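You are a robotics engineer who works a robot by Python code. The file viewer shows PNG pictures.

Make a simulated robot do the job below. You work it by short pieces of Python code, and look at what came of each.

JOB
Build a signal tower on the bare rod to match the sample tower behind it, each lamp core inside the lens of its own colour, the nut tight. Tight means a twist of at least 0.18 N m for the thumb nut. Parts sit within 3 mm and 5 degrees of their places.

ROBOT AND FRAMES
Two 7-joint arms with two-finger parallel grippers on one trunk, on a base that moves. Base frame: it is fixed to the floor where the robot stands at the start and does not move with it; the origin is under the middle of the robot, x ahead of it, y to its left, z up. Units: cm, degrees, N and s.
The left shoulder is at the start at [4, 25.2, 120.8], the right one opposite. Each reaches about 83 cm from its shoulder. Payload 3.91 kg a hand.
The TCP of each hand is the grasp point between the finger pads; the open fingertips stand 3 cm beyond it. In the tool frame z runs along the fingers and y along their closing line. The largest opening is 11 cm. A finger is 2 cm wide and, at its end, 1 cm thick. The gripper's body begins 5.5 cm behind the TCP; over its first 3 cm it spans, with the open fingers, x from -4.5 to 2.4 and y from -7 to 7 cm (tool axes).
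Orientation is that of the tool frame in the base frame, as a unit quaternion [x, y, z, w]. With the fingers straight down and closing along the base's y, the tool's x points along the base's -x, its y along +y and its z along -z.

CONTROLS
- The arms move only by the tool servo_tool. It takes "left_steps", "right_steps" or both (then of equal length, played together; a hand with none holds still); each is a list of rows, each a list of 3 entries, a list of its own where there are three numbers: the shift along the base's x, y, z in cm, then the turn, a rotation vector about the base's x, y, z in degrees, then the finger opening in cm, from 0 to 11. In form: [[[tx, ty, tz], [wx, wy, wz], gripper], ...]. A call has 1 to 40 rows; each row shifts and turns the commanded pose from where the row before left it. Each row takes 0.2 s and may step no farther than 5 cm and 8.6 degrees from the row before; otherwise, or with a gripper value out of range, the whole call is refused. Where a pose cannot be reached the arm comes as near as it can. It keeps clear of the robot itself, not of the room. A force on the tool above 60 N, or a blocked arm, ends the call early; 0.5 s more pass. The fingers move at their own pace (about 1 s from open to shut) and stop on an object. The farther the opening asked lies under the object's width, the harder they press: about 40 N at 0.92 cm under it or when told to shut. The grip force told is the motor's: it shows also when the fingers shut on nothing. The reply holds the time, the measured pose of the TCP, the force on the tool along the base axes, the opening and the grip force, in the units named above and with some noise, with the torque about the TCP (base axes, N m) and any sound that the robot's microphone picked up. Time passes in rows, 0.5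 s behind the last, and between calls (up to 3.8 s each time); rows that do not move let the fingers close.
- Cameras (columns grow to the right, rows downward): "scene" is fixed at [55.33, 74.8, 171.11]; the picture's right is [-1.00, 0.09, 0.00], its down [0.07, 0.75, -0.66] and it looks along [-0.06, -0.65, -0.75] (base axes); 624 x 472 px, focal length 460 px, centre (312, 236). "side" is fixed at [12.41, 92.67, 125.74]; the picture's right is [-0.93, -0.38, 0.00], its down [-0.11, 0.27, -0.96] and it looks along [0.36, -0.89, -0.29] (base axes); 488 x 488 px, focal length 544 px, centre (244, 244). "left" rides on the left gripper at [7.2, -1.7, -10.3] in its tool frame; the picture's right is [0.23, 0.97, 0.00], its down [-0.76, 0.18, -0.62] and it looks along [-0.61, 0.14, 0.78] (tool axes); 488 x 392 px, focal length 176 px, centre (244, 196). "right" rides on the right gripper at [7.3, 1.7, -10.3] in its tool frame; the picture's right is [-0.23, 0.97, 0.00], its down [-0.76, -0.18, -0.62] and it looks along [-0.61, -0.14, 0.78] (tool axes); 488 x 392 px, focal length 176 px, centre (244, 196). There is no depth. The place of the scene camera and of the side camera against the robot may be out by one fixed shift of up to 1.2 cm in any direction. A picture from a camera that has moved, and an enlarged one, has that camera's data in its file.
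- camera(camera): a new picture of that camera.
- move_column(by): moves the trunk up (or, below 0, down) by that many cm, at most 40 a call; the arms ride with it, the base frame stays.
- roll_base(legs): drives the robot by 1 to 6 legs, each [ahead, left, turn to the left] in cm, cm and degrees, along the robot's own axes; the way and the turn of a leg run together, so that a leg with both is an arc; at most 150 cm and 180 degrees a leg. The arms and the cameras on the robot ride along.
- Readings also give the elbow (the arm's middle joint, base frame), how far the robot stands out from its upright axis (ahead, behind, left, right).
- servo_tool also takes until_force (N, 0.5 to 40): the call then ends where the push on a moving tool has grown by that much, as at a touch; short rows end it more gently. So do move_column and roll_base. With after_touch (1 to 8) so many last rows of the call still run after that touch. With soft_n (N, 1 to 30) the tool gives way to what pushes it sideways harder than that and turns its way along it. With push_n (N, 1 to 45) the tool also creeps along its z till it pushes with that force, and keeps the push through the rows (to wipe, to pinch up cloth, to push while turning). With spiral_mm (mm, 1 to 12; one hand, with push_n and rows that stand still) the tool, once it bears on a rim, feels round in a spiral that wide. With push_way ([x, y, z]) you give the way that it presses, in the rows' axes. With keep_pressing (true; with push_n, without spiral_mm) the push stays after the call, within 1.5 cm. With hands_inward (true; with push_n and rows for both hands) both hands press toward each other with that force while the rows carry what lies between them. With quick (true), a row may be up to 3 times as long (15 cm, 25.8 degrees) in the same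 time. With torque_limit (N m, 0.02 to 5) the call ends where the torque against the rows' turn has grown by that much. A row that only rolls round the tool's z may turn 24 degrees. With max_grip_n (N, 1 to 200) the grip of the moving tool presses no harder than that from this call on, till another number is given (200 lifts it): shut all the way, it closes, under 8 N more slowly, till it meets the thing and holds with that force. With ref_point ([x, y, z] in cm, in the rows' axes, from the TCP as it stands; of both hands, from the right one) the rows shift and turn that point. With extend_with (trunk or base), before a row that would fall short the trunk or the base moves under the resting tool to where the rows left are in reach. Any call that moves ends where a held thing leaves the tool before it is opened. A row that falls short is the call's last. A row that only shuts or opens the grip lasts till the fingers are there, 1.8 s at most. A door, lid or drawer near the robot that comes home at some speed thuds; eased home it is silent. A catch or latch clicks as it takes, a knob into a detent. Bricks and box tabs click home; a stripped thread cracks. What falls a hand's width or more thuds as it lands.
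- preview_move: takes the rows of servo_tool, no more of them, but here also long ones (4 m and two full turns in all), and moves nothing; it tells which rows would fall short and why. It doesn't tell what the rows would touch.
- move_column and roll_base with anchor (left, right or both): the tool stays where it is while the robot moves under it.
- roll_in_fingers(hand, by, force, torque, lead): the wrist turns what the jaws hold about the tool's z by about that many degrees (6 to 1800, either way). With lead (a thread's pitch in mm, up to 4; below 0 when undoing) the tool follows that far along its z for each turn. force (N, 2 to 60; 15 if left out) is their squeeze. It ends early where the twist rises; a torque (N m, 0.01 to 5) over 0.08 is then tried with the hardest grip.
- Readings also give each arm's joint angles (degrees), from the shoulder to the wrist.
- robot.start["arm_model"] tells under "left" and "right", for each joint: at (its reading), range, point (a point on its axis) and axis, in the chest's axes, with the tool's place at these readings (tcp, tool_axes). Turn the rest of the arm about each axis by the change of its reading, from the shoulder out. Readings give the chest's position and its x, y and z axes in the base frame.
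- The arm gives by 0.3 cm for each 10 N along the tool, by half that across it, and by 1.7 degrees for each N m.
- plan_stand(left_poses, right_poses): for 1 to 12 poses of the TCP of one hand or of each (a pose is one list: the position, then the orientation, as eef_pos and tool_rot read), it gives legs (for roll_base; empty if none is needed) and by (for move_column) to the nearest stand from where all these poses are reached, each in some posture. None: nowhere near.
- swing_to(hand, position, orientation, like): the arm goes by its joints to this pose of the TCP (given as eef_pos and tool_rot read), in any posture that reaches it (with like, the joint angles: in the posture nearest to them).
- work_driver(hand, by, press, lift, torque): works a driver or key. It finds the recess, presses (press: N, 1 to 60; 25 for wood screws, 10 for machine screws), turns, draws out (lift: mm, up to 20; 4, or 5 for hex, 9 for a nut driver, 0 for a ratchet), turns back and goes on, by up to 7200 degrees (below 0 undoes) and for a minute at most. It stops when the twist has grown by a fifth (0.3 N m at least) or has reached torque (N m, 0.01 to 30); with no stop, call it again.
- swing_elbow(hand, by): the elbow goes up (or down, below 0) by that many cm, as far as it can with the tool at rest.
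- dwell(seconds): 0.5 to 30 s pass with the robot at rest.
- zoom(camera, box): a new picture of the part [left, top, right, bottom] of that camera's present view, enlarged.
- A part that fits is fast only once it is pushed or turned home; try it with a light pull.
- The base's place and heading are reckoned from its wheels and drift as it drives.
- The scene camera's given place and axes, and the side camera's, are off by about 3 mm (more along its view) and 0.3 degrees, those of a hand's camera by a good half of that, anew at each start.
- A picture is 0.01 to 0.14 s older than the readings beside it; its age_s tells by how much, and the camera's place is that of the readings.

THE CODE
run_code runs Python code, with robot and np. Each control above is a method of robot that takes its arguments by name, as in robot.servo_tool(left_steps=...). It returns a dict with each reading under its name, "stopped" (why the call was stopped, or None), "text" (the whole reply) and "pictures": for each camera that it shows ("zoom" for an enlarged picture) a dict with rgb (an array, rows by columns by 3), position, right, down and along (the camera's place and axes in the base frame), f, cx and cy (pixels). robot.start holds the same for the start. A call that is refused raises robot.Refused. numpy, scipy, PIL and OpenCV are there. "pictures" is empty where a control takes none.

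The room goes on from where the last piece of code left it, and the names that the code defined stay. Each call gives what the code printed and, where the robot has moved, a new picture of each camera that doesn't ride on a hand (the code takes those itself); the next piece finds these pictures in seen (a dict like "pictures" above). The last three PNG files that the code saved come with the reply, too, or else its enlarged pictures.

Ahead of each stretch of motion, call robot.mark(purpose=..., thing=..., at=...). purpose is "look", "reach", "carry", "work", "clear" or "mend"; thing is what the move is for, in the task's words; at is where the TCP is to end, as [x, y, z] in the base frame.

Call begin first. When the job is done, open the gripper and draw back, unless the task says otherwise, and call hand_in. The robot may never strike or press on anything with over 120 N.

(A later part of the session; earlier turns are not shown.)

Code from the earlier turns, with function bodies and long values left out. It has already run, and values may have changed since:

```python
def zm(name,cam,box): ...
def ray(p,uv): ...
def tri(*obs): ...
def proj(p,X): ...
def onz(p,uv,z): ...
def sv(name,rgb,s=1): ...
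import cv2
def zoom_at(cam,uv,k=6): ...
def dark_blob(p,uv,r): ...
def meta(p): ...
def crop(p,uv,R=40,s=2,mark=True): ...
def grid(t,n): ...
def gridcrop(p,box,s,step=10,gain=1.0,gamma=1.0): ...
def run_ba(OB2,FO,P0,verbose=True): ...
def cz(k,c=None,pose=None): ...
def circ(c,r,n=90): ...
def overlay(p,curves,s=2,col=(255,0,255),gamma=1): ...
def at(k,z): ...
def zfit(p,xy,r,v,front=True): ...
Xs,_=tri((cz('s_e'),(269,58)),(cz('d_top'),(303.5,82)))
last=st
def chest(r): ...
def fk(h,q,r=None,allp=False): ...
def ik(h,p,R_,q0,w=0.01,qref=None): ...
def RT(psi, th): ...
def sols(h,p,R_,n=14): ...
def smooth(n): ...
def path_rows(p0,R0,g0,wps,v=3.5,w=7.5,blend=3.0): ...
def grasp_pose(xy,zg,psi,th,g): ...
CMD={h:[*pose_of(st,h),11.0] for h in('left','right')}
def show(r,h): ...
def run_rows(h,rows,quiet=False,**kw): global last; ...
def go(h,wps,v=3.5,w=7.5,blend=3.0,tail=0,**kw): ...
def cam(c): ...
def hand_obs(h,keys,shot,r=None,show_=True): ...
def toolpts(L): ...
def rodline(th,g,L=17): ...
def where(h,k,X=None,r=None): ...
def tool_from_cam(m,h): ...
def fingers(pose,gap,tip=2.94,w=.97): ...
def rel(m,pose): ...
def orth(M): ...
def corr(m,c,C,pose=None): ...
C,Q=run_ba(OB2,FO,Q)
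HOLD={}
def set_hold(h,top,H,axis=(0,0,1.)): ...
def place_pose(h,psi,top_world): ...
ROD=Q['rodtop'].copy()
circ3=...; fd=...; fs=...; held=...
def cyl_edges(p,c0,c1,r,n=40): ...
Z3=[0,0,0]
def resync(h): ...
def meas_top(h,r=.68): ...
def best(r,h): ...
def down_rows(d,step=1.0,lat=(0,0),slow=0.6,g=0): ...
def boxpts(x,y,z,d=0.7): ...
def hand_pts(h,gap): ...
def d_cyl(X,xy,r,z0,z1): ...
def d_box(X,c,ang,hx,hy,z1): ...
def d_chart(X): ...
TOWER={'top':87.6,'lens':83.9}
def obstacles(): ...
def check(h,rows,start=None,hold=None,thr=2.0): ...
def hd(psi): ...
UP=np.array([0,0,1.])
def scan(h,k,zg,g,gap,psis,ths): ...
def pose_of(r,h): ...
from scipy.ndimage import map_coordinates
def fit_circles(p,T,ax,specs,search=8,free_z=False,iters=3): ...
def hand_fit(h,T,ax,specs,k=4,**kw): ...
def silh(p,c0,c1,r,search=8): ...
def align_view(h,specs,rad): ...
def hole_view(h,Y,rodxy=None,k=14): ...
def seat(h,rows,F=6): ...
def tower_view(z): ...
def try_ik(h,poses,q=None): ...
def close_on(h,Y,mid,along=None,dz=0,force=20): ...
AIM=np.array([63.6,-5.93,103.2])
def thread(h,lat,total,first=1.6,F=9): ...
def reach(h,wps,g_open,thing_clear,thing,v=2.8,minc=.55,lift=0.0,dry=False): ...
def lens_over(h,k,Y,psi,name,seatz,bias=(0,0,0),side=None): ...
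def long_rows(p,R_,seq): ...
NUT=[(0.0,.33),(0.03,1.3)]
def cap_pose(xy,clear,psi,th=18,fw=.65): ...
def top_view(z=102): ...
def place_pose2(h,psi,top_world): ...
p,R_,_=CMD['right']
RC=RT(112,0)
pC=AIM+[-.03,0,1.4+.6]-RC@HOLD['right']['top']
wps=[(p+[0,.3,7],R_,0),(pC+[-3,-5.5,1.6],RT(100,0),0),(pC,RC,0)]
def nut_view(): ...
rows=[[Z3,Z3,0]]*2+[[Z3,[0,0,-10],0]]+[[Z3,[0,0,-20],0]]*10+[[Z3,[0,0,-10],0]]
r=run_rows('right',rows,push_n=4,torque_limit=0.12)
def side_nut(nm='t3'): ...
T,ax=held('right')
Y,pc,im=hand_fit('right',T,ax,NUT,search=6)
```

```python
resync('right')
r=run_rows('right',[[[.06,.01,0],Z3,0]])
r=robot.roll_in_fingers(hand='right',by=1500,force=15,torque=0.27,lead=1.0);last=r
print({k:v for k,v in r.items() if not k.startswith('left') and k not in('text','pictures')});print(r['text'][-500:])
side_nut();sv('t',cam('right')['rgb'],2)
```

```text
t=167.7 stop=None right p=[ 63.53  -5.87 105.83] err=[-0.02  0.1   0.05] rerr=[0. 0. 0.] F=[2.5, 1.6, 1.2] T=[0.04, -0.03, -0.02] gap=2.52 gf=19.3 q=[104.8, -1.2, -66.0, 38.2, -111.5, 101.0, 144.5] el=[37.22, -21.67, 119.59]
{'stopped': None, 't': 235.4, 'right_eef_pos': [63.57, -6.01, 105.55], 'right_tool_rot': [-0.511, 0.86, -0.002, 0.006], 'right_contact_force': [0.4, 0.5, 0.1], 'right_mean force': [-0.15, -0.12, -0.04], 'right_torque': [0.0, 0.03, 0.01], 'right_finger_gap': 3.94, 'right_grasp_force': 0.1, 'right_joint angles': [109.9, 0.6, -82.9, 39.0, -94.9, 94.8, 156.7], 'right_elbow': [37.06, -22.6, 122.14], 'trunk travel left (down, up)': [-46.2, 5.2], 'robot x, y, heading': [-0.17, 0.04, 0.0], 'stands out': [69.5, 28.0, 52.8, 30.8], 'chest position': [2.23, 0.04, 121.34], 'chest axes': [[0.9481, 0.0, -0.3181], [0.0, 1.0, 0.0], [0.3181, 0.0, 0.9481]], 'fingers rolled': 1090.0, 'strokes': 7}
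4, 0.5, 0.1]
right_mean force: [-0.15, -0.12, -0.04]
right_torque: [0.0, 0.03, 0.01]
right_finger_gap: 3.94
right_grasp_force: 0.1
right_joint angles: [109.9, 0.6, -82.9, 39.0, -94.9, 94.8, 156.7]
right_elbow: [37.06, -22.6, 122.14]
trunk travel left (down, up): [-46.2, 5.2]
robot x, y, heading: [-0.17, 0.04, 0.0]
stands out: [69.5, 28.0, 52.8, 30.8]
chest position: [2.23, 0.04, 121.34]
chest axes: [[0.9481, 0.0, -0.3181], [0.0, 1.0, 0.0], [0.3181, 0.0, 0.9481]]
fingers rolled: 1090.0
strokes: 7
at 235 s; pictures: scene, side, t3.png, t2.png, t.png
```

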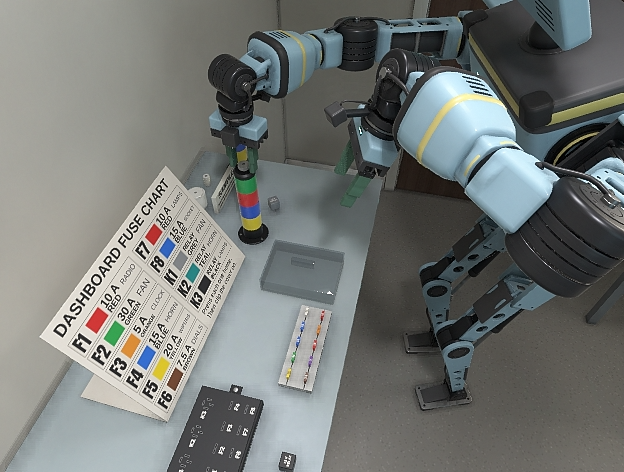

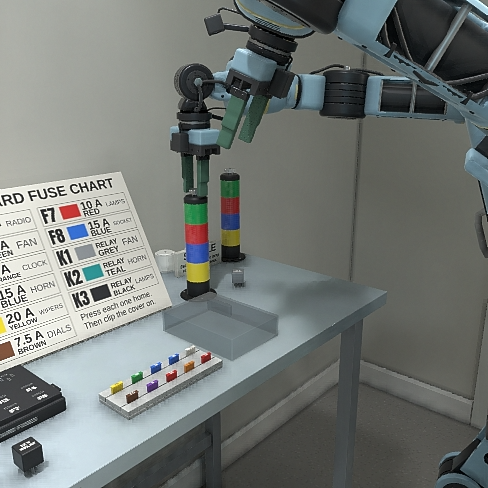

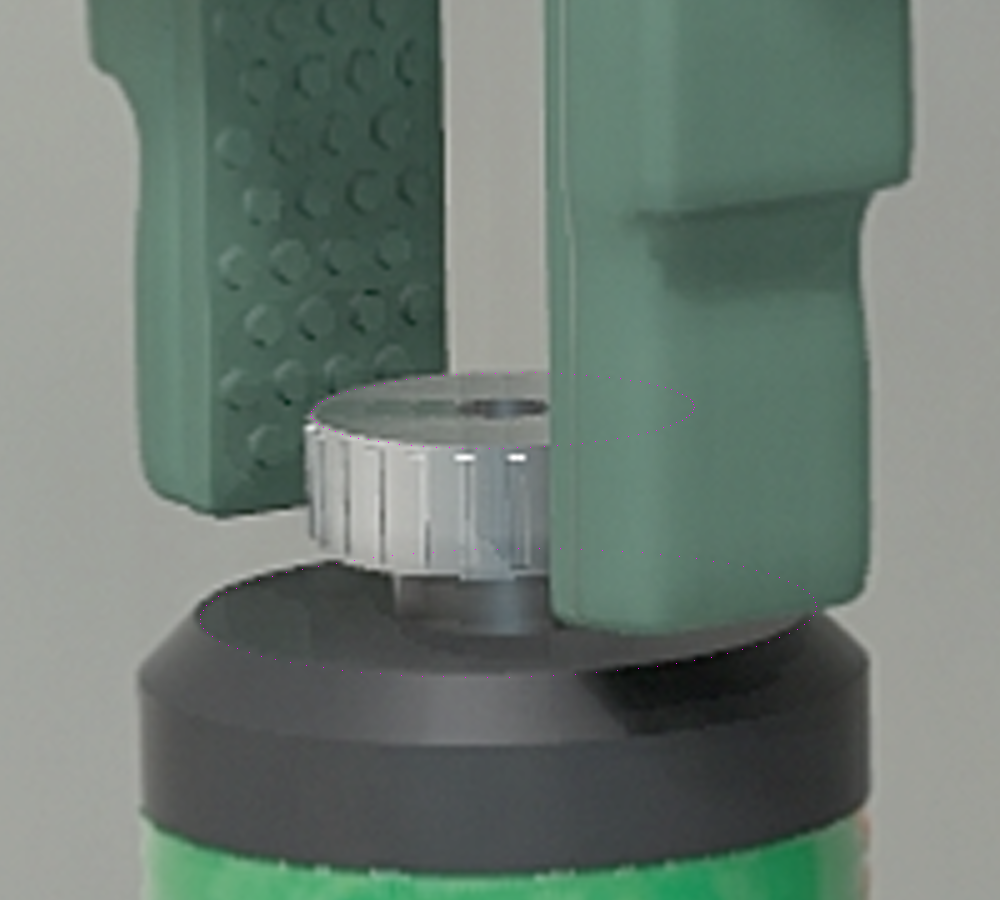

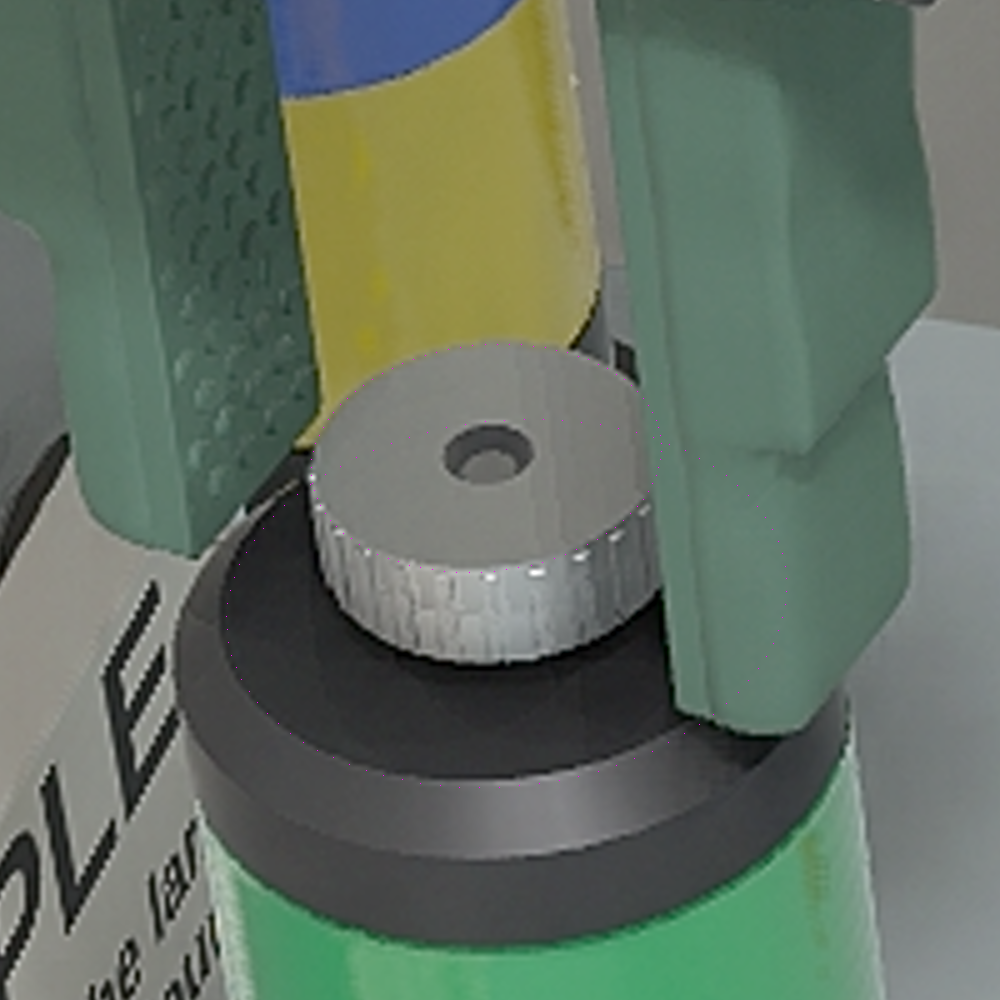

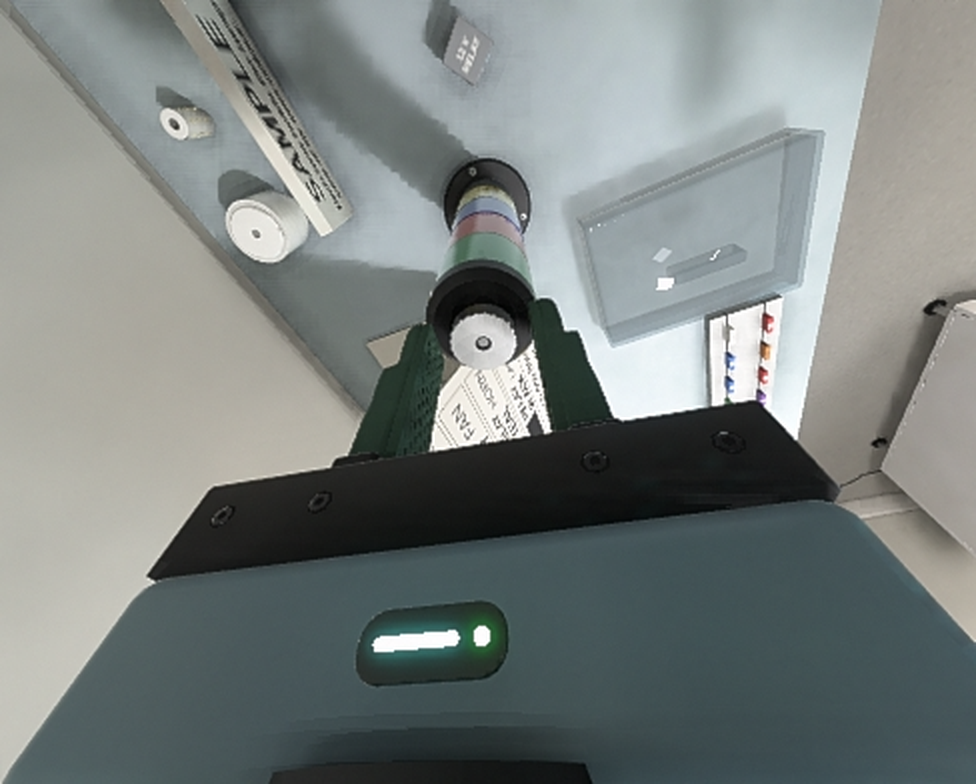

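```python
print(r['text'])
```

```text
t: 235.4
left_eef_pos: [43.92, 16.9, 118.81]
left_tool_rot: [0.981, -0.001, 0.193, 0.002]
left_contact_force: [-0.7, 0.6, 0.9]
left_mean force: [-0.05, -0.17, -0.22]
left_torque: [0.03, -0.01, 0.02]
left_finger_gap: 6.98
left_grasp_force: 0.1
left_joint angles: [142.1, 43.6, -99.1, 120.5, 96.4, -84.5, -104.2]
left_elbow: [26.38, 45.85, 134.76]
right_eef_pos: [63.57, -6.01, 105.55]
right_tool_rot: [-0.511, 0.86, -0.002, 0.006]
right_contact_force: [0.4, 0.5, 0.1]
right_mean force: [-0.15, -0.12, -0.04]
right_torque: [0.0, 0.03, 0.01]
right_finger_gap: 3.94
right_grasp_force: 0.1
right_joint angles: [109.9, 0.6, -82.9, 39.0, -94.9, 94.8, 156.7]
right_elbow: [37.06, -22.6, 122.14]
trunk travel left (down, up): [-46.2, 5.2]
robot x, y, heading: [-0.17, 0.04, 0.0]
stands out: [69.5, 28.0, 52.8, 30.8]
chest position: [2.23, 0.04, 121.34]
chest axes: [[0.9481, 0.0, -0.3181], [0.0, 1.0, 0.0], [0.3181, 0.0, 0.9481]]
fingers rolled: 1090.0
strokes: 7
at 235 s; pictures: none, as the robot has not moved
```

```python
robot.mark(purpose='work',thing='thumb nut',at=[63.6,-6.0,105.5])
r=robot.roll_in_fingers(hand='right',by=400,force=15,torque=0.27,lead=1.0);last=r
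print(r['text'][r['text'].find('right_eef'):]);print('stopped:',r['stopped'])
side_nut();
```

```text
right_eef_pos: [63.49, -5.98, 105.51]
right_tool_rot: [0.983, 0.186, 0.009, -0.004]
right_contact_force: [-0.2, -0.1, 0.0]
right_mean force: [0.03, -0.07, -0.07]
right_torque: [0.04, 0.02, -0.01]
right_finger_gap: 3.93
right_grasp_force: 0.1
right_joint angles: [110.7, 1.6, -85.7, 40.4, -92.0, 93.3, 17.5]
right_elbow: [37.46, -23.25, 122.07]
trunk travel left (down, up): [-46.3, 5.2]
robot x, y, heading: [-0.17, 0.04, 0.0]
stands out: [73.2, 28.0, 52.8, 31.1]
chest position: [2.23, 0.04, 121.34]
chest axes: [[0.9481, 0.0, -0.3181], [0.0, 1.0, 0.0], [0.3181, 0.0, 0.9481]]
fingers rolled: 400.0
strokes: 4
stopped: None
at 274 s; pictures: scene, side, t3.png, t2.png
```

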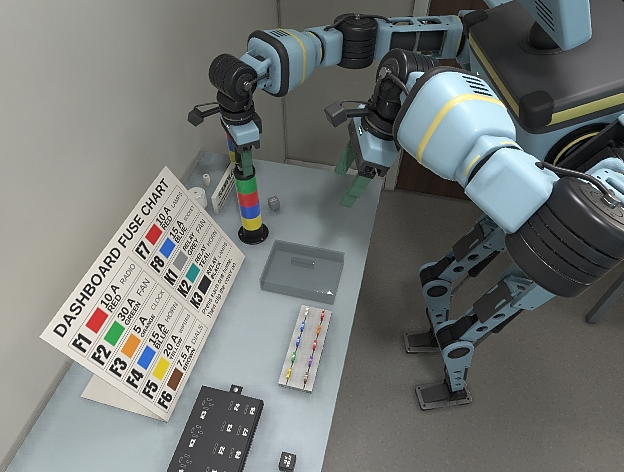

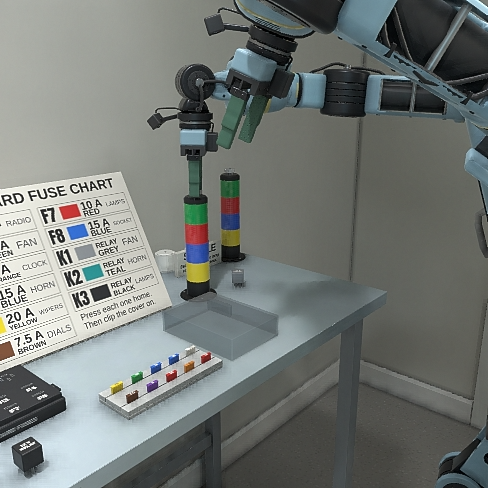

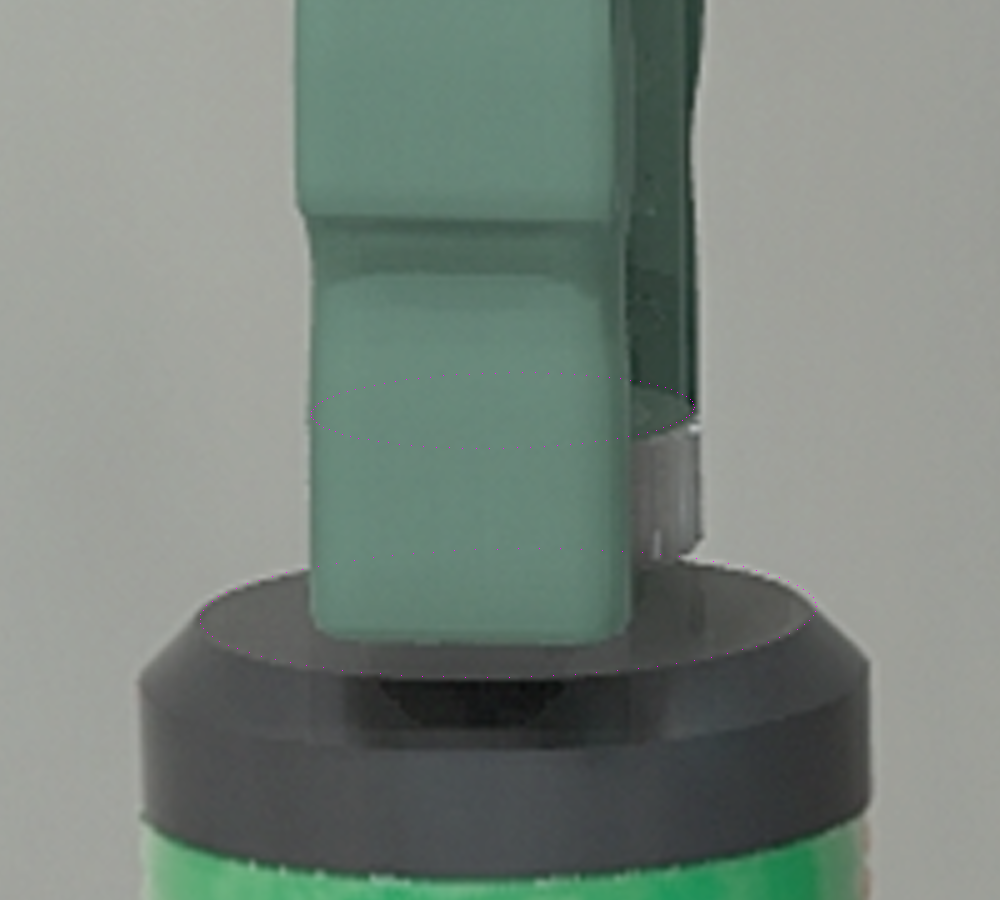

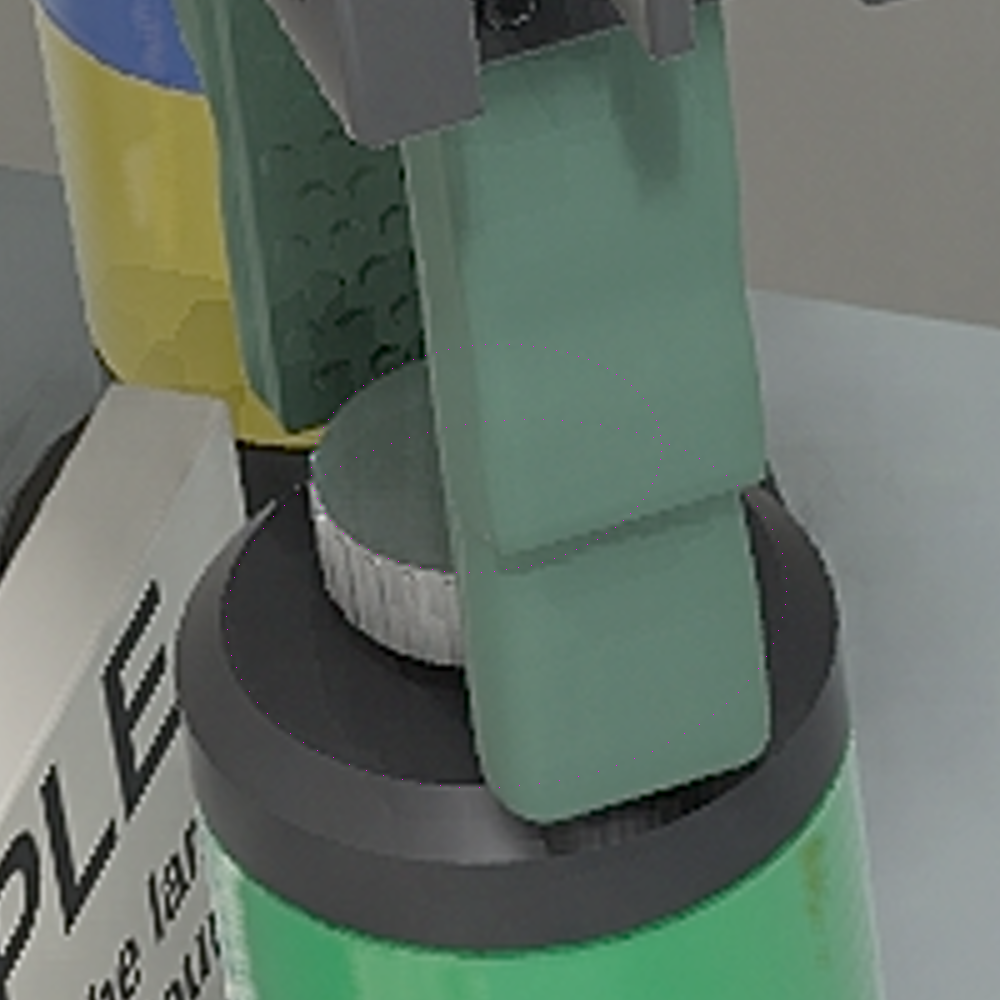

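```python
resync('right');CMD['right'][2]=3.9
T0=np.array(last['right_torque'])
r=run_rows('right',[[Z3,Z3,0]],max_grip_n=40)
def nut_pic():
    pose=pose_of(last,'right');f0=corr(cam('right'),'right',C,pose);return corr(zoom_at('right',proj(f0,np.r_[ROD[:2],103.2]),6),'right',C,pose)
n0=nut_pic()
r=run_rows('right',[[Z3,[0,0,-2.5],0]]*16,torque_limit=0.27);print(r['text'][r['text'].find('right_eef'):])
n1=nut_pic();sv('t',np.hstack([n0['rgb'],n1['rgb']]),1.5)
```

```text
t=275.0 stop=None right p=[ 63.48  -5.92 105.49] err=[-0.02  0.07 -0.  ] rerr=[0. 0. 0.] F=[-0.7, -0.6, 0.4] T=[0.0, 0.05, 0.01] gap=2.49 gf=40.0 q=[110.7, 1.5, -85.7, 40.4, -92.0, 93.3, 17.5] el=[37.46, -23.25, 122.07]
t=280.1 stop=stopped in row 14 (right hand): the torque grew by the amount asked; the commanded pose is now the measured one right p=[ 63.42  -5.89 105.49] err=[-0.08  0.11  0.  ] rerr=[ 0.28  0.04 11.01] F=[-0.5, 0.2, 0.8] T=[0.05, 0.06, -0.13] gap=2.49 gf=40.0 q=[110.7, 1.4, -85.7, 40.5, -92.3, 93.5, 46.7] el=[37.33, -22.94, 122.04]
right_eef_pos: [63.44, -5.94, 105.5]
right_tool_rot: [0.998, -0.066, 0.009, -0.004]
right_contact_force: [-0.5, 0.2, 0.8]
right_torque: [0.05, 0.06, -0.13]
right_finger_gap: 2.49
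right_grasp_force: 40.0
right_joint angles: [110.7, 1.4, -85.7, 40.5, -92.3, 93.5, 46.7]
right_elbow: [37.33, -22.94, 122.04]
right joints allow a turn about the tool's z of: [120.0, -210.0]
trunk travel left (down, up): [-46.2, 5.2]
robot x, y, heading: [-0.17, 0.04, 0.0]
stands out: [73.0, 28.0, 52.8, 31.0]
chest position: [2.22, 0.05, 121.34]
chest axes: [[0.9481, -0.0001, -0.318], [0.0001, 1.0, -0.0001], [0.318, 0.0001, 0.9481]]
stopped in row 14 (right hand): the torque grew by the amount asked; the commanded pose is now the measured one
at 280 s; pictures: scene, side, t.png
```

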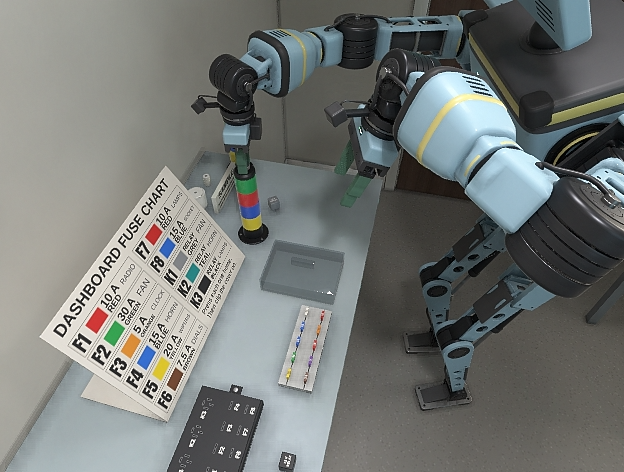

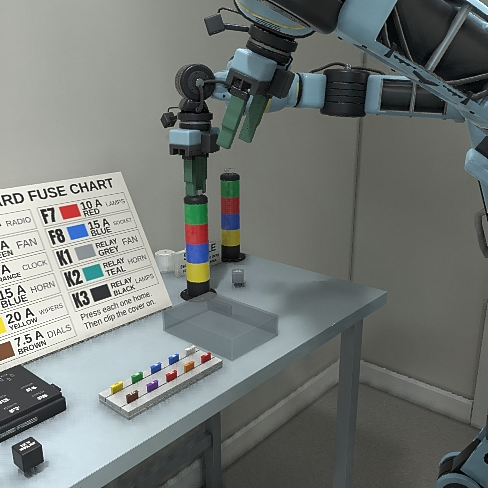

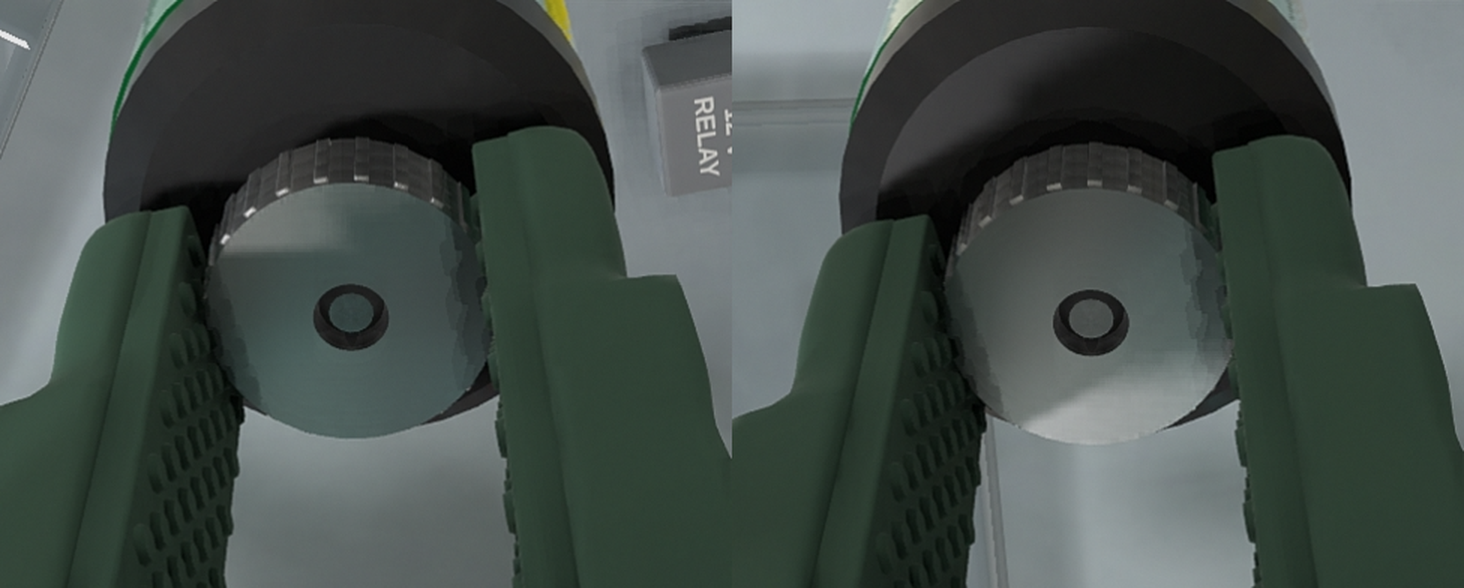

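```python
resync('right')
r=run_rows('right',[[Z3,[0,0,-1.0],0]]*4);print(r['text'][r['text'].find('right_eef'):])
n2=nut_pic();sv('t',np.hstack([n1['rgb'],n2['rgb']]),1.5)
```

```text
t=281.1 stop=None right p=[ 63.38  -5.87 105.49] err=[-0.05  0.02  0.  ] rerr=[-0.2   0.03  1.01] F=[-0.1, 2.3, -0.2] T=[-0.03, 0.01, 0.24] gap=2.49 gf=40.2 q=[110.7, 1.7, -85.7, 41.2, -92.4, 93.4, 50.0] el=[37.32, -23.15, 121.86]
right_eef_pos: [63.37, -5.95, 105.47]
right_tool_rot: [0.996, -0.092, 0.009, -0.002]
right_contact_force: [-0.1, 2.3, -0.2]
right_torque: [-0.03, 0.01, 0.24]
right_finger_gap: 2.49
right_grasp_force: 40.2
right_joint angles: [110.7, 1.7, -85.7, 41.2, -92.4, 93.4, 50.0]
right_elbow: [37.32, -23.15, 121.86]
right joints allow a turn about the tool's z of: [120.0, -220.0]
trunk travel left (down, up): [-46.2, 5.2]
robot x, y, heading: [-0.17, 0.04, 0.0]
stands out: [72.8, 28.0, 52.8, 31.1]
chest position: [2.23, 0.08, 121.34]
chest axes: [[0.9481, 0.0, -0.3181], [-0.0001, 1.0, -0.0003], [0.3181, 0.0003, 0.9481]]
at 281 s; pictures: scene, side, t.png
```

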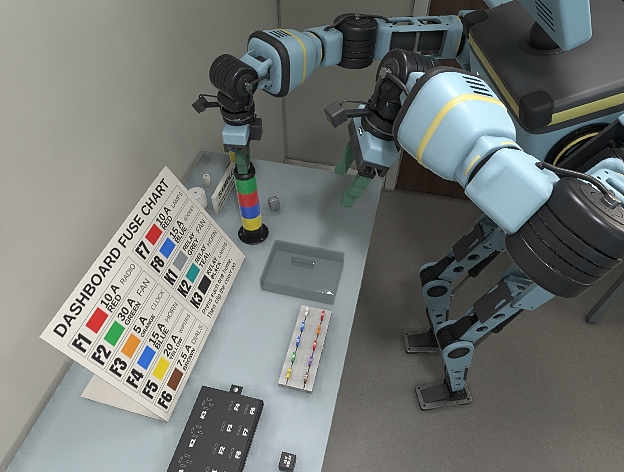

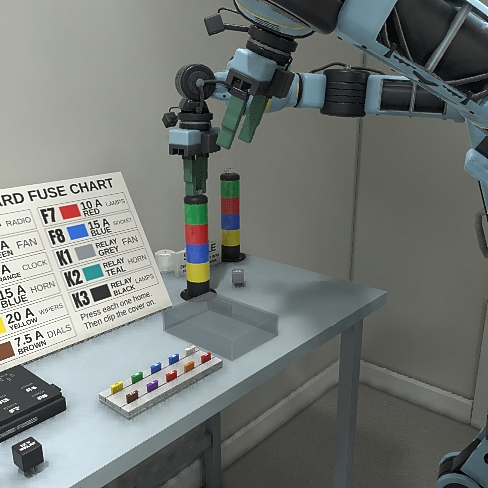

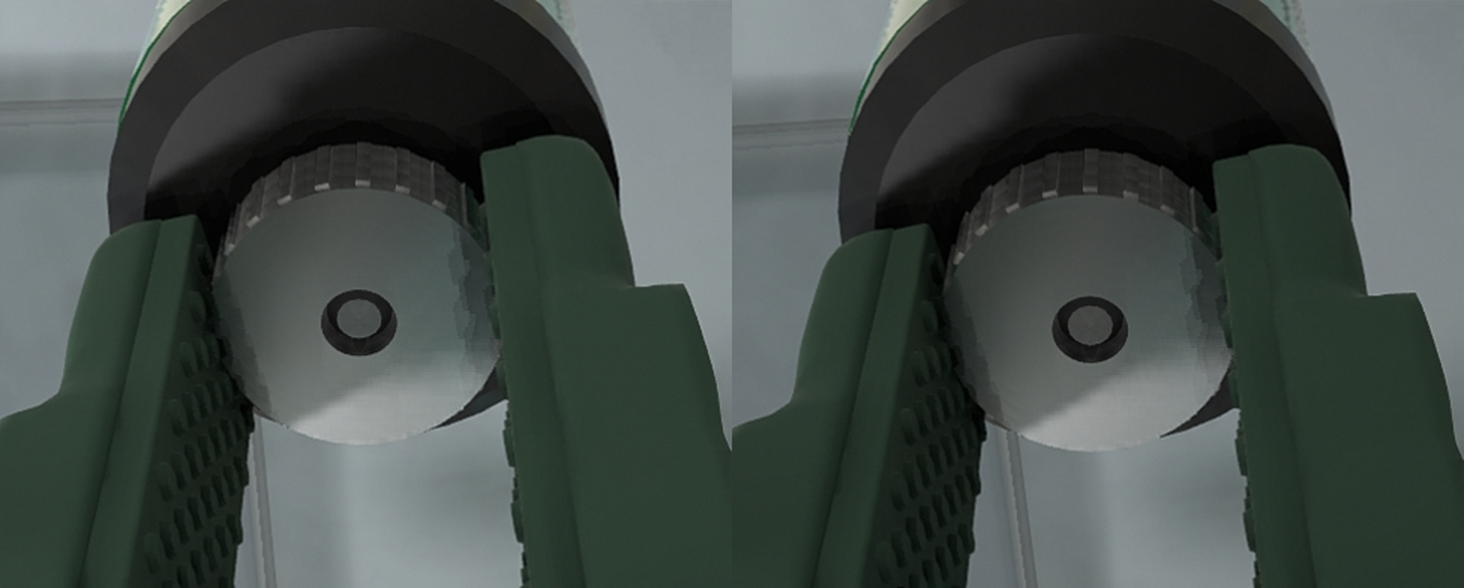

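```python
tz=[]
for i in range(4):
    r=robot.dwell(seconds=0.5);last=r;tz.append(r['right_torque'][2]);print(r['t'],r['right_torque'],r['right_joint angles'][6],[k for k in r if 'mean' in k or 'sound' in k],r.get('right_mean force'))
print(np.mean(tz))
```

```text
281.6 [0.0, -0.01, 0.24] 50.1 ['left_mean force', 'right_mean force'] [0.31, 3.22, -0.13]
282.1 [-0.08, -0.02, 0.18] 50.1 ['left_mean force', 'right_mean force'] [0.78, 3.39, 0.11]
282.6 [-0.02, 0.01, 0.2] 50.4 ['left_mean force', 'right_mean force'] [0.39, 2.82, 0.08]
283.1 [-0.01, 0.01, 0.22] 50.4 ['left_mean force', 'right_mean force'] [0.78, 2.64, -0.2]
0.21
at 283 s; pictures: scene, side
```

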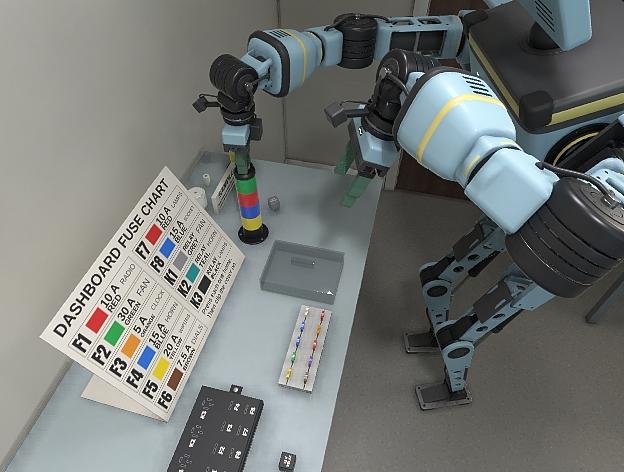

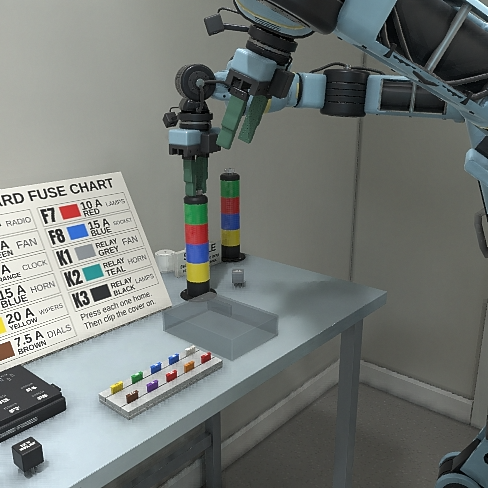

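```python
r=run_rows('right',[[[.005,.006,0],[0,0,-1.5],0]]*8,torque_limit=0.16);print(r['text'][r['text'].find('right_eef'):])
tz=[r['right_torque'][2]]
for i in range(3):
    r=robot.dwell(seconds=0.5);last=r;tz.append(r['right_torque'][2])
print(tz,np.mean(tz))
n3=nut_pic();sv('t',np.hstack([n2['rgb'],n3['rgb']]),1.5)
```

```text
t=285.0 stop=None right p=[ 63.51  -5.92 105.43] err=[ 0.05 -0.07 -0.06] rerr=[-0.28  0.23  0.83] F=[-2.2, 0.3, -0.7] T=[0.02, 0.03, 0.21] gap=2.42 gf=40.2 q=[110.8, 0.5, -85.9, 38.8, -92.5, 93.9, 61.0] el=[37.36, -22.61, 122.13]
right_eef_pos: [63.51, -5.96, 105.31]
right_tool_rot: [0.98, -0.197, 0.008, 0.0]
right_contact_force: [-2.2, 0.3, -0.7]
right_torque: [0.02, 0.03, 0.21]
right_finger_gap: 2.42
right_grasp_force: 40.2
right_joint angles: [110.8, 0.5, -85.9, 38.8, -92.5, 93.9, 61.0]
right_elbow: [37.36, -22.61, 122.13]
right joints allow a turn about the tool's z of: [110.0, -230.0]
trunk travel left (down, up): [-46.2, 5.2]
robot x, y, heading: [-0.17, 0.04, 0.0]
stands out: [72.1, 28.0, 52.8, 30.8]
chest position: [2.19, 0.04, 121.34]
chest axes: [[0.9482, 0.0, -0.3178], [0.0, 1.0, 0.0], [0.3178, 0.0, 0.9482]]
[0.21, 0.14, 0.04, 0.09] 0.12
at 286 s; pictures: scene, side, t.png
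```

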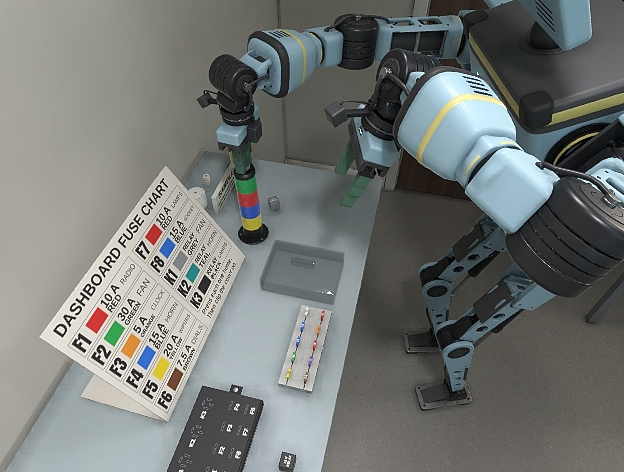

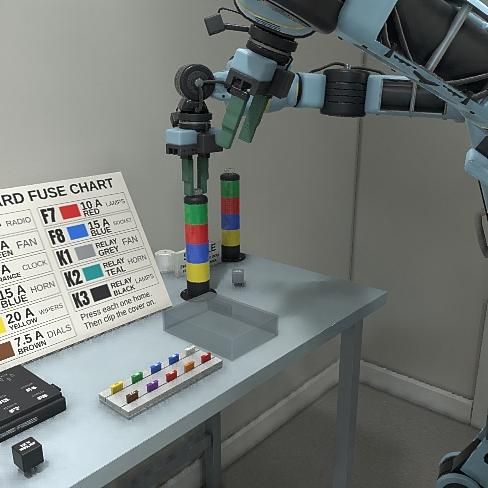

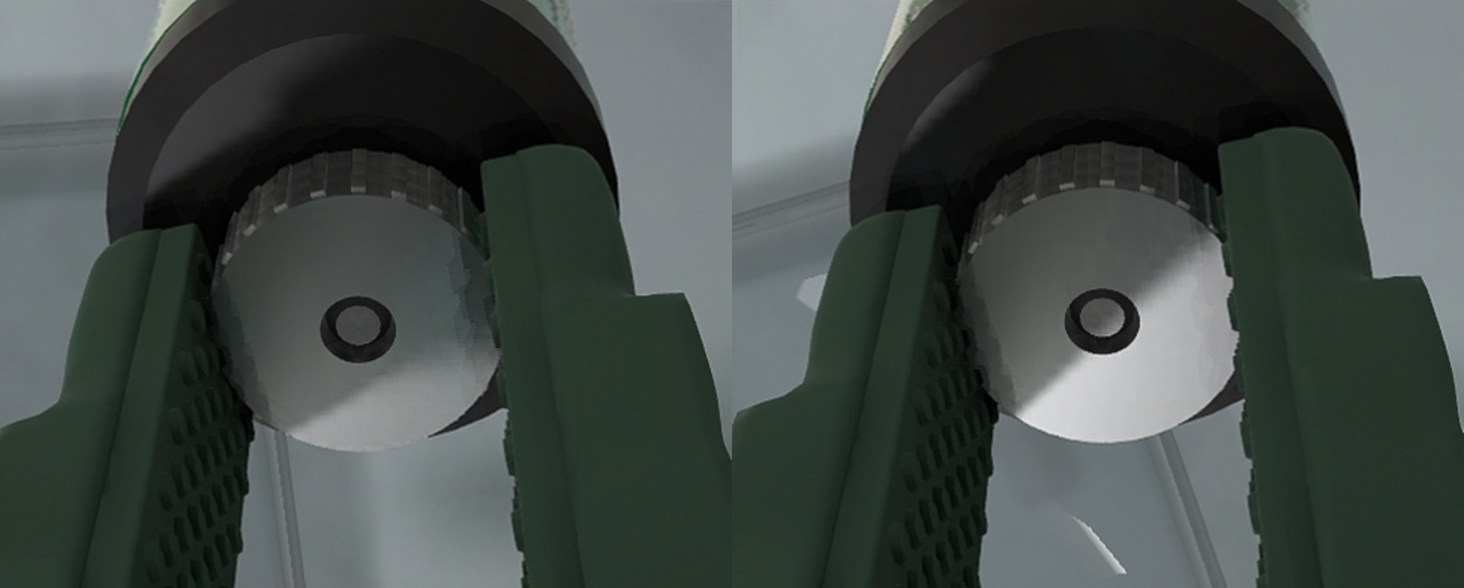

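```python
print(last['text'][last['text'].find('right_eef'):])
def rect(p,T,R=1.6,n=400):
    s=np.linspace(-R,R,n);G=np.stack(np.meshgrid(-s,-s,indexing='ij'),-1);X=np.concatenate([G+T[:2],np.full((n,n,1),T[2])],-1)
    uv=proj(p,X.reshape(-1,3)).reshape(n,n,2).astype(np.float32)-.5;return cv2.remap(p['rgb'],uv[...,0],uv[...,1],cv2.INTER_CUBIC)
ts=[];ts2=[];PH=[]
for p in(n0,n1,n2,n3):
    T,e,n=fit_circles(p,np.r_[63.5,-5.95,103.3],UP,[(0,.33)],search=12,iters=4)
    im=rect(p,T);ts.append(np.clip(255*(im/255.)**.6,0,255).astype(np.uint8))
    g=im.astype(np.float32).mean(2);hp=(g-cv2.GaussianBlur(g,(0,0),8))/(cv2.GaussianBlur(g,(0,0),8)+5);ts2.append(np.repeat(np.clip(128+cv2.GaussianBlur(hp,(0,0),1.2)*2500,0,255).astype(np.uint8)[...,None],3,2))
    cd=p['position']-T;a0=np.degrees(np.arctan2(cd[1],cd[0]));A=np.arange(a0-40,a0+40,.25)
    prof=0
    for dz in(.05,.1,.15):
        X=T+np.c_[1.33*np.cos(np.radians(A)),1.33*np.sin(np.radians(A)),np.full(len(A),-dz)];uv=proj(p,X)
        prof=prof+map_coordinates(p['rgb'].astype(float).mean(2),[uv[:,1]-.5,uv[:,0]-.5],order=1)
    prof=prof-cv2.GaussianBlur(prof[None],(0,0),30)[0]
    sp={N:abs((prof*np.exp(1j*N*np.radians(A))).sum()) for N in range(18,31)};N=max(sp,key=sp.get)
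    ph=np.degrees(np.angle((prof*np.exp(1j*24*np.radians(A))).sum()))/24%15
    print('centre',T,'cam az',round(a0,1),'best N',N,'phase24',round(ph,1))
sv('t',np.vstack([np.hstack(ts),np.hstack(ts2)]))
import os;print(sorted(os.listdir('.'))[-40:])
```

```text
right_eef_pos: [63.5, -5.97, 105.32]
right_tool_rot: [0.98, -0.201, 0.009, -0.003]
right_contact_force: [-1.5, 1.6, -0.1]
right_mean force: [-2.15, 0.67, -0.2]
right_torque: [-0.22, 0.09, 0.09]
right_finger_gap: 2.42
right_grasp_force: 40.3
right_joint angles: [110.7, 1.0, -85.8, 39.8, -92.5, 93.6, 61.9]
right_elbow: [37.22, -22.91, 122.24]
trunk travel left (down, up): [-46.2, 5.2]
robot x, y, heading: [-0.17, 0.04, 0.0]
stands out: [72.0, 28.0, 52.8, 30.9]
chest position: [2.2, 0.05, 121.34]
chest axes: [[0.9481, 0.0, -0.3179], [0.0, 1.0, -0.0001], [0.3179, 0.0001, 0.9481]]
centre [ 63.44  -5.9  103.3 ] cam az 6.1 best N 24 phase24 4.6
centre [ 63.43  -5.85 103.3 ] cam az -23.3 best N 24 phase24 7.9
centre [ 63.41  -5.84 103.3 ] cam az -26.1 best N 24 phase24 6.1
centre [ 63.46  -5.85 103.3 ] cam az -38.8 best N 25 phase24 6.8
['.link', '.mark', '.new', '.shown', 'g.png', 'h.png', 'left0.png', 'n.png', 'now.json', 'pics', 'printed.txt', 'right0.png', 't.png', 't2.png', 't3.png']
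at 286 s; pictures: t.png
```

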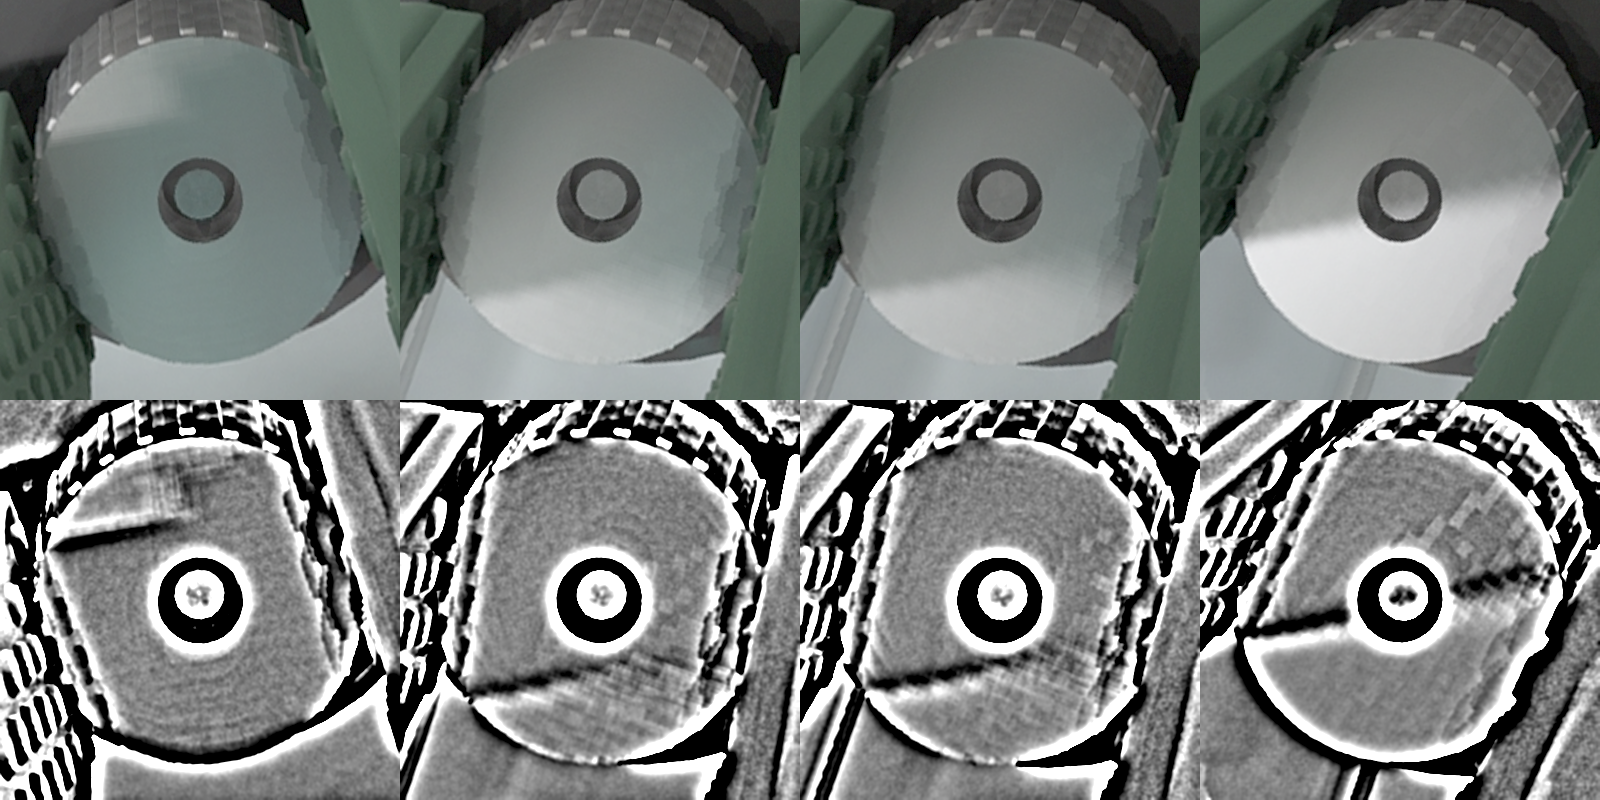

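```python
r=run_rows('right',[[Z3,[0,0,-0.65],0]]*4,torque_limit=0.3);print(r['text'][r['text'].find('right_eef'):]);print([k for k in r if 'ound' in k or 'hear' in k])
tz=[r['right_torque'][2]]
for i in range(2):
    r=robot.dwell(seconds=0.5);last=r;tz.append(r['right_torque'][2])
print(tz,np.mean(tz))
def knurl(p):
    T,e,n=fit_circles(p,np.r_[63.5,-5.9,103.3],UP,[(0,.33)],search=12,iters=4)
    cd=p['position']-T;a0=np.degrees(np.arctan2(cd[1],cd[0]));A=np.arange(a0-40,a0+40,.25);prof=0
    for dz in(.05,.1,.15):
        uv=proj(p,T+np.c_[1.33*np.cos(np.radians(A)),1.33*np.sin(np.radians(A)),np.full(len(A),-dz)])
        prof=prof+map_coordinates(p['rgb'].astype(float).mean(2),[uv[:,1]-.5,uv[:,0]-.5],order=1)
    prof=prof-cv2.GaussianBlur(prof[None],(0,0),30)[0]
    print('cam az',round(a0,1),'phase',round(np.degrees(np.angle((prof*np.exp(1j*24*np.radians(A))).sum()))/24%15,1));return np.clip(255*(rect(p,T)/255.)**.6,0,255).astype(np.uint8)
n4=nut_pic();sv('t',np.hstack([knurl(n3),knurl(n4)]),1.5)
```

```text
t=288.2 stop=None right p=[ 63.44  -5.96 105.33] err=[-0.02 -0.12 -0.16] rerr=[-0.02  0.18  0.87] F=[3.1, 0.4, 0.0] T=[-0.22, -0.01, 0.32] gap=2.42 gf=39.4 q=[110.8, 1.3, -85.8, 40.3, -92.5, 93.7, 64.3] el=[37.47, -22.79, 121.94]
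right_eef_pos: [63.51, -5.98, 105.32]
right_tool_rot: [0.976, -0.219, 0.008, -0.002]
right_contact_force: [3.1, 0.4, 0.0]
right_torque: [-0.22, -0.01, 0.32]
right_finger_gap: 2.42
right_grasp_force: 39.4
right_joint angles: [110.8, 1.3, -85.8, 40.3, -92.5, 93.7, 64.3]
right_elbow: [37.47, -22.79, 121.94]
right joints allow a turn about the tool's z of: [100.0, -230.0]
trunk travel left (down, up): [-46.2, 5.2]
robot x, y, heading: [-0.16, 0.04, 0.0]
stands out: [71.8, 28.0, 52.8, 31.0]
chest position: [2.19, 0.06, 121.17]
chest axes: [[0.9479, 0.0001, -0.3187], [-0.0001, 1.0, 0.0], [0.3187, 0.0001, 0.9479]]
[]
[0.32, 0.26, 0.31] 0.2966666666666667
cam az -38.8 phase 6.7
cam az -40.5 phase 6.7
at 289 s; pictures: scene, side, t.png
```

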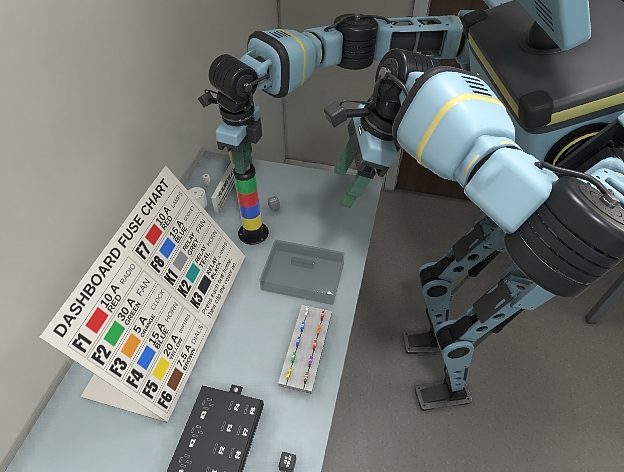

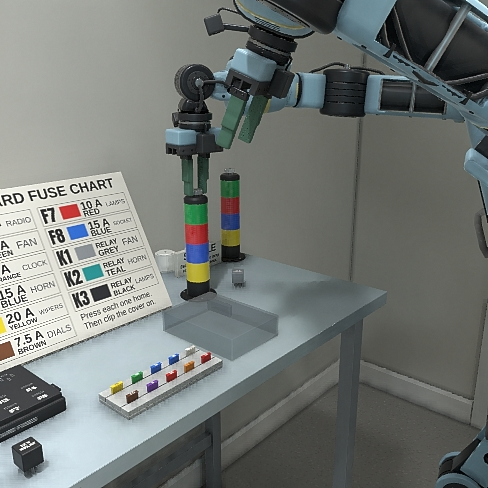

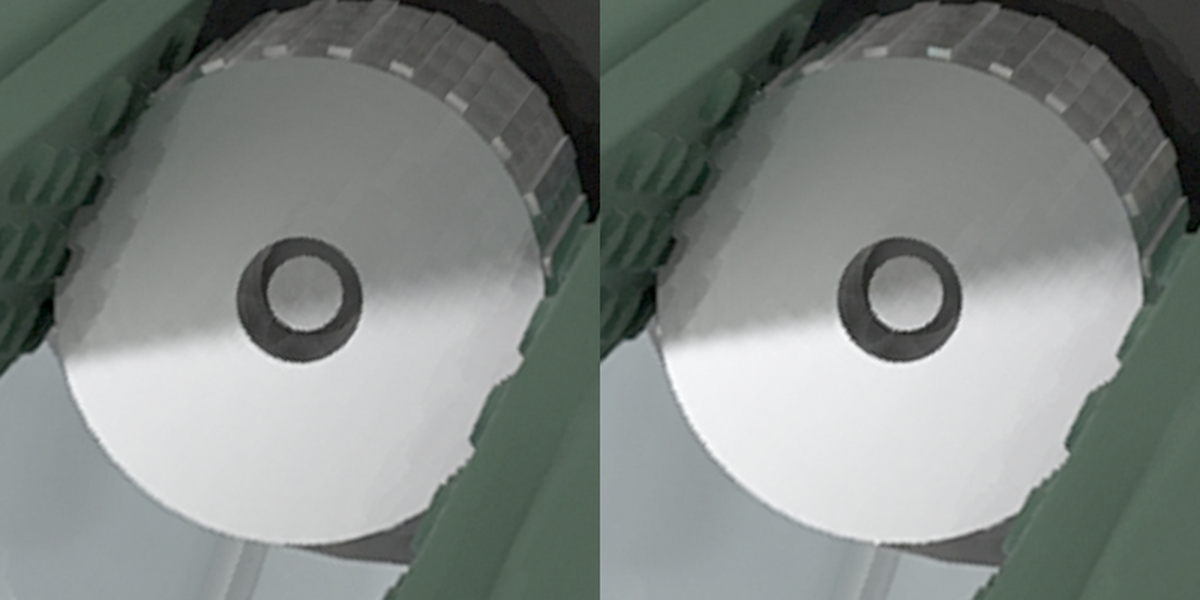

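```python
resync('right');p,R_,_=CMD['right'];TOWER.update(top=103.4)
pE=np.array([45,-20,113.]);RE=RT(0,15)
wr=[(p+[-1,0,4.5],R_,6),(pE,RE,7)]
rows,poses=path_rows(p,R_,5,wr,v=3.0);cl=check('right',rows,start=(p,R_,5))
pv=robot.preview_move(right_steps=rows)['text'];print(pv);assert pv.startswith('every')
robot.mark(purpose='clear',thing='thumb nut',at=pE.tolist())
run_rows('right',[[Z3,Z3,5]]);r=go('right',wr,v=3.0);print(r['text'][-200:])
b=corr(robot.zoom(camera='side',box=[145,160,290,305])['pictures']['zoom'],'side',C)
cur=[circ(np.r_[c[:2],83.88+4.2*i],2.5,40) for i in range(5) for c in(ROD,Xs)]+[circ(np.r_[c[:2],103.38],1.3,30) for c in(ROD,Xs)]
sv('t',overlay(b,cur,gamma=.8))
a=corr(robot.zoom(camera='scene',box=[170,90,380,250])['pictures']['zoom'],'scene',C);sv('t2',overlay(a,[],gamma=.8))
c=corr(robot.zoom(camera='side',box=[173,160,254,241])['pictures']['zoom'],'side',C);sv('t3',overlay(c,[],gamma=.8))
```

```text
13 rows; clearances {'tcore': (1.62, 1), 'tlens': (0.57, 0)}
every row is in reach
t=289.8 stop=None right p=[ 63.36  -5.99 105.55] err=[-0.06 -0.11  0.21] rerr=[ 0.23 -0.05 -0.58] F=[0.5, -0.1, 0.7] T=[0.03, 0.02, 0.0] gap=5.02 gf=0.0 q=[110.8, 1.3, -85.8, 40.6, -92.6, 93.7, 65.1] el=[37.34, -22.8, 122.41]
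t=292.9 stop=None right p=[ 45.05 -20.35 113.33] err=[ 0.05 -0.35  0.33] rerr=[ 0.42  0.07 -0.52] F=[0.6, -0.1, -0.6] T=[0.03, 0.0, -0.02] gap=6.96 gf=0.1 q=[116.0, 47.9, -78.6, 118.3, -91.5, 97.3, 70.3] el=[28.04, -48.05, 124.58]
.2, 5.2]
robot x, y, heading: [-0.17, 0.04, 0.0]
stands out: [51.9, 28.0, 52.8, 54.8]
chest position: [2.21, -0.07, 121.34]
chest axes: [[0.9481, 0.0, -0.3181], [0.0, 1.0, 0.0], [0.3181, 0.0, 0.9481]]
at 293 s; pictures: scene, side, t.png, t2.png, t3.png
```

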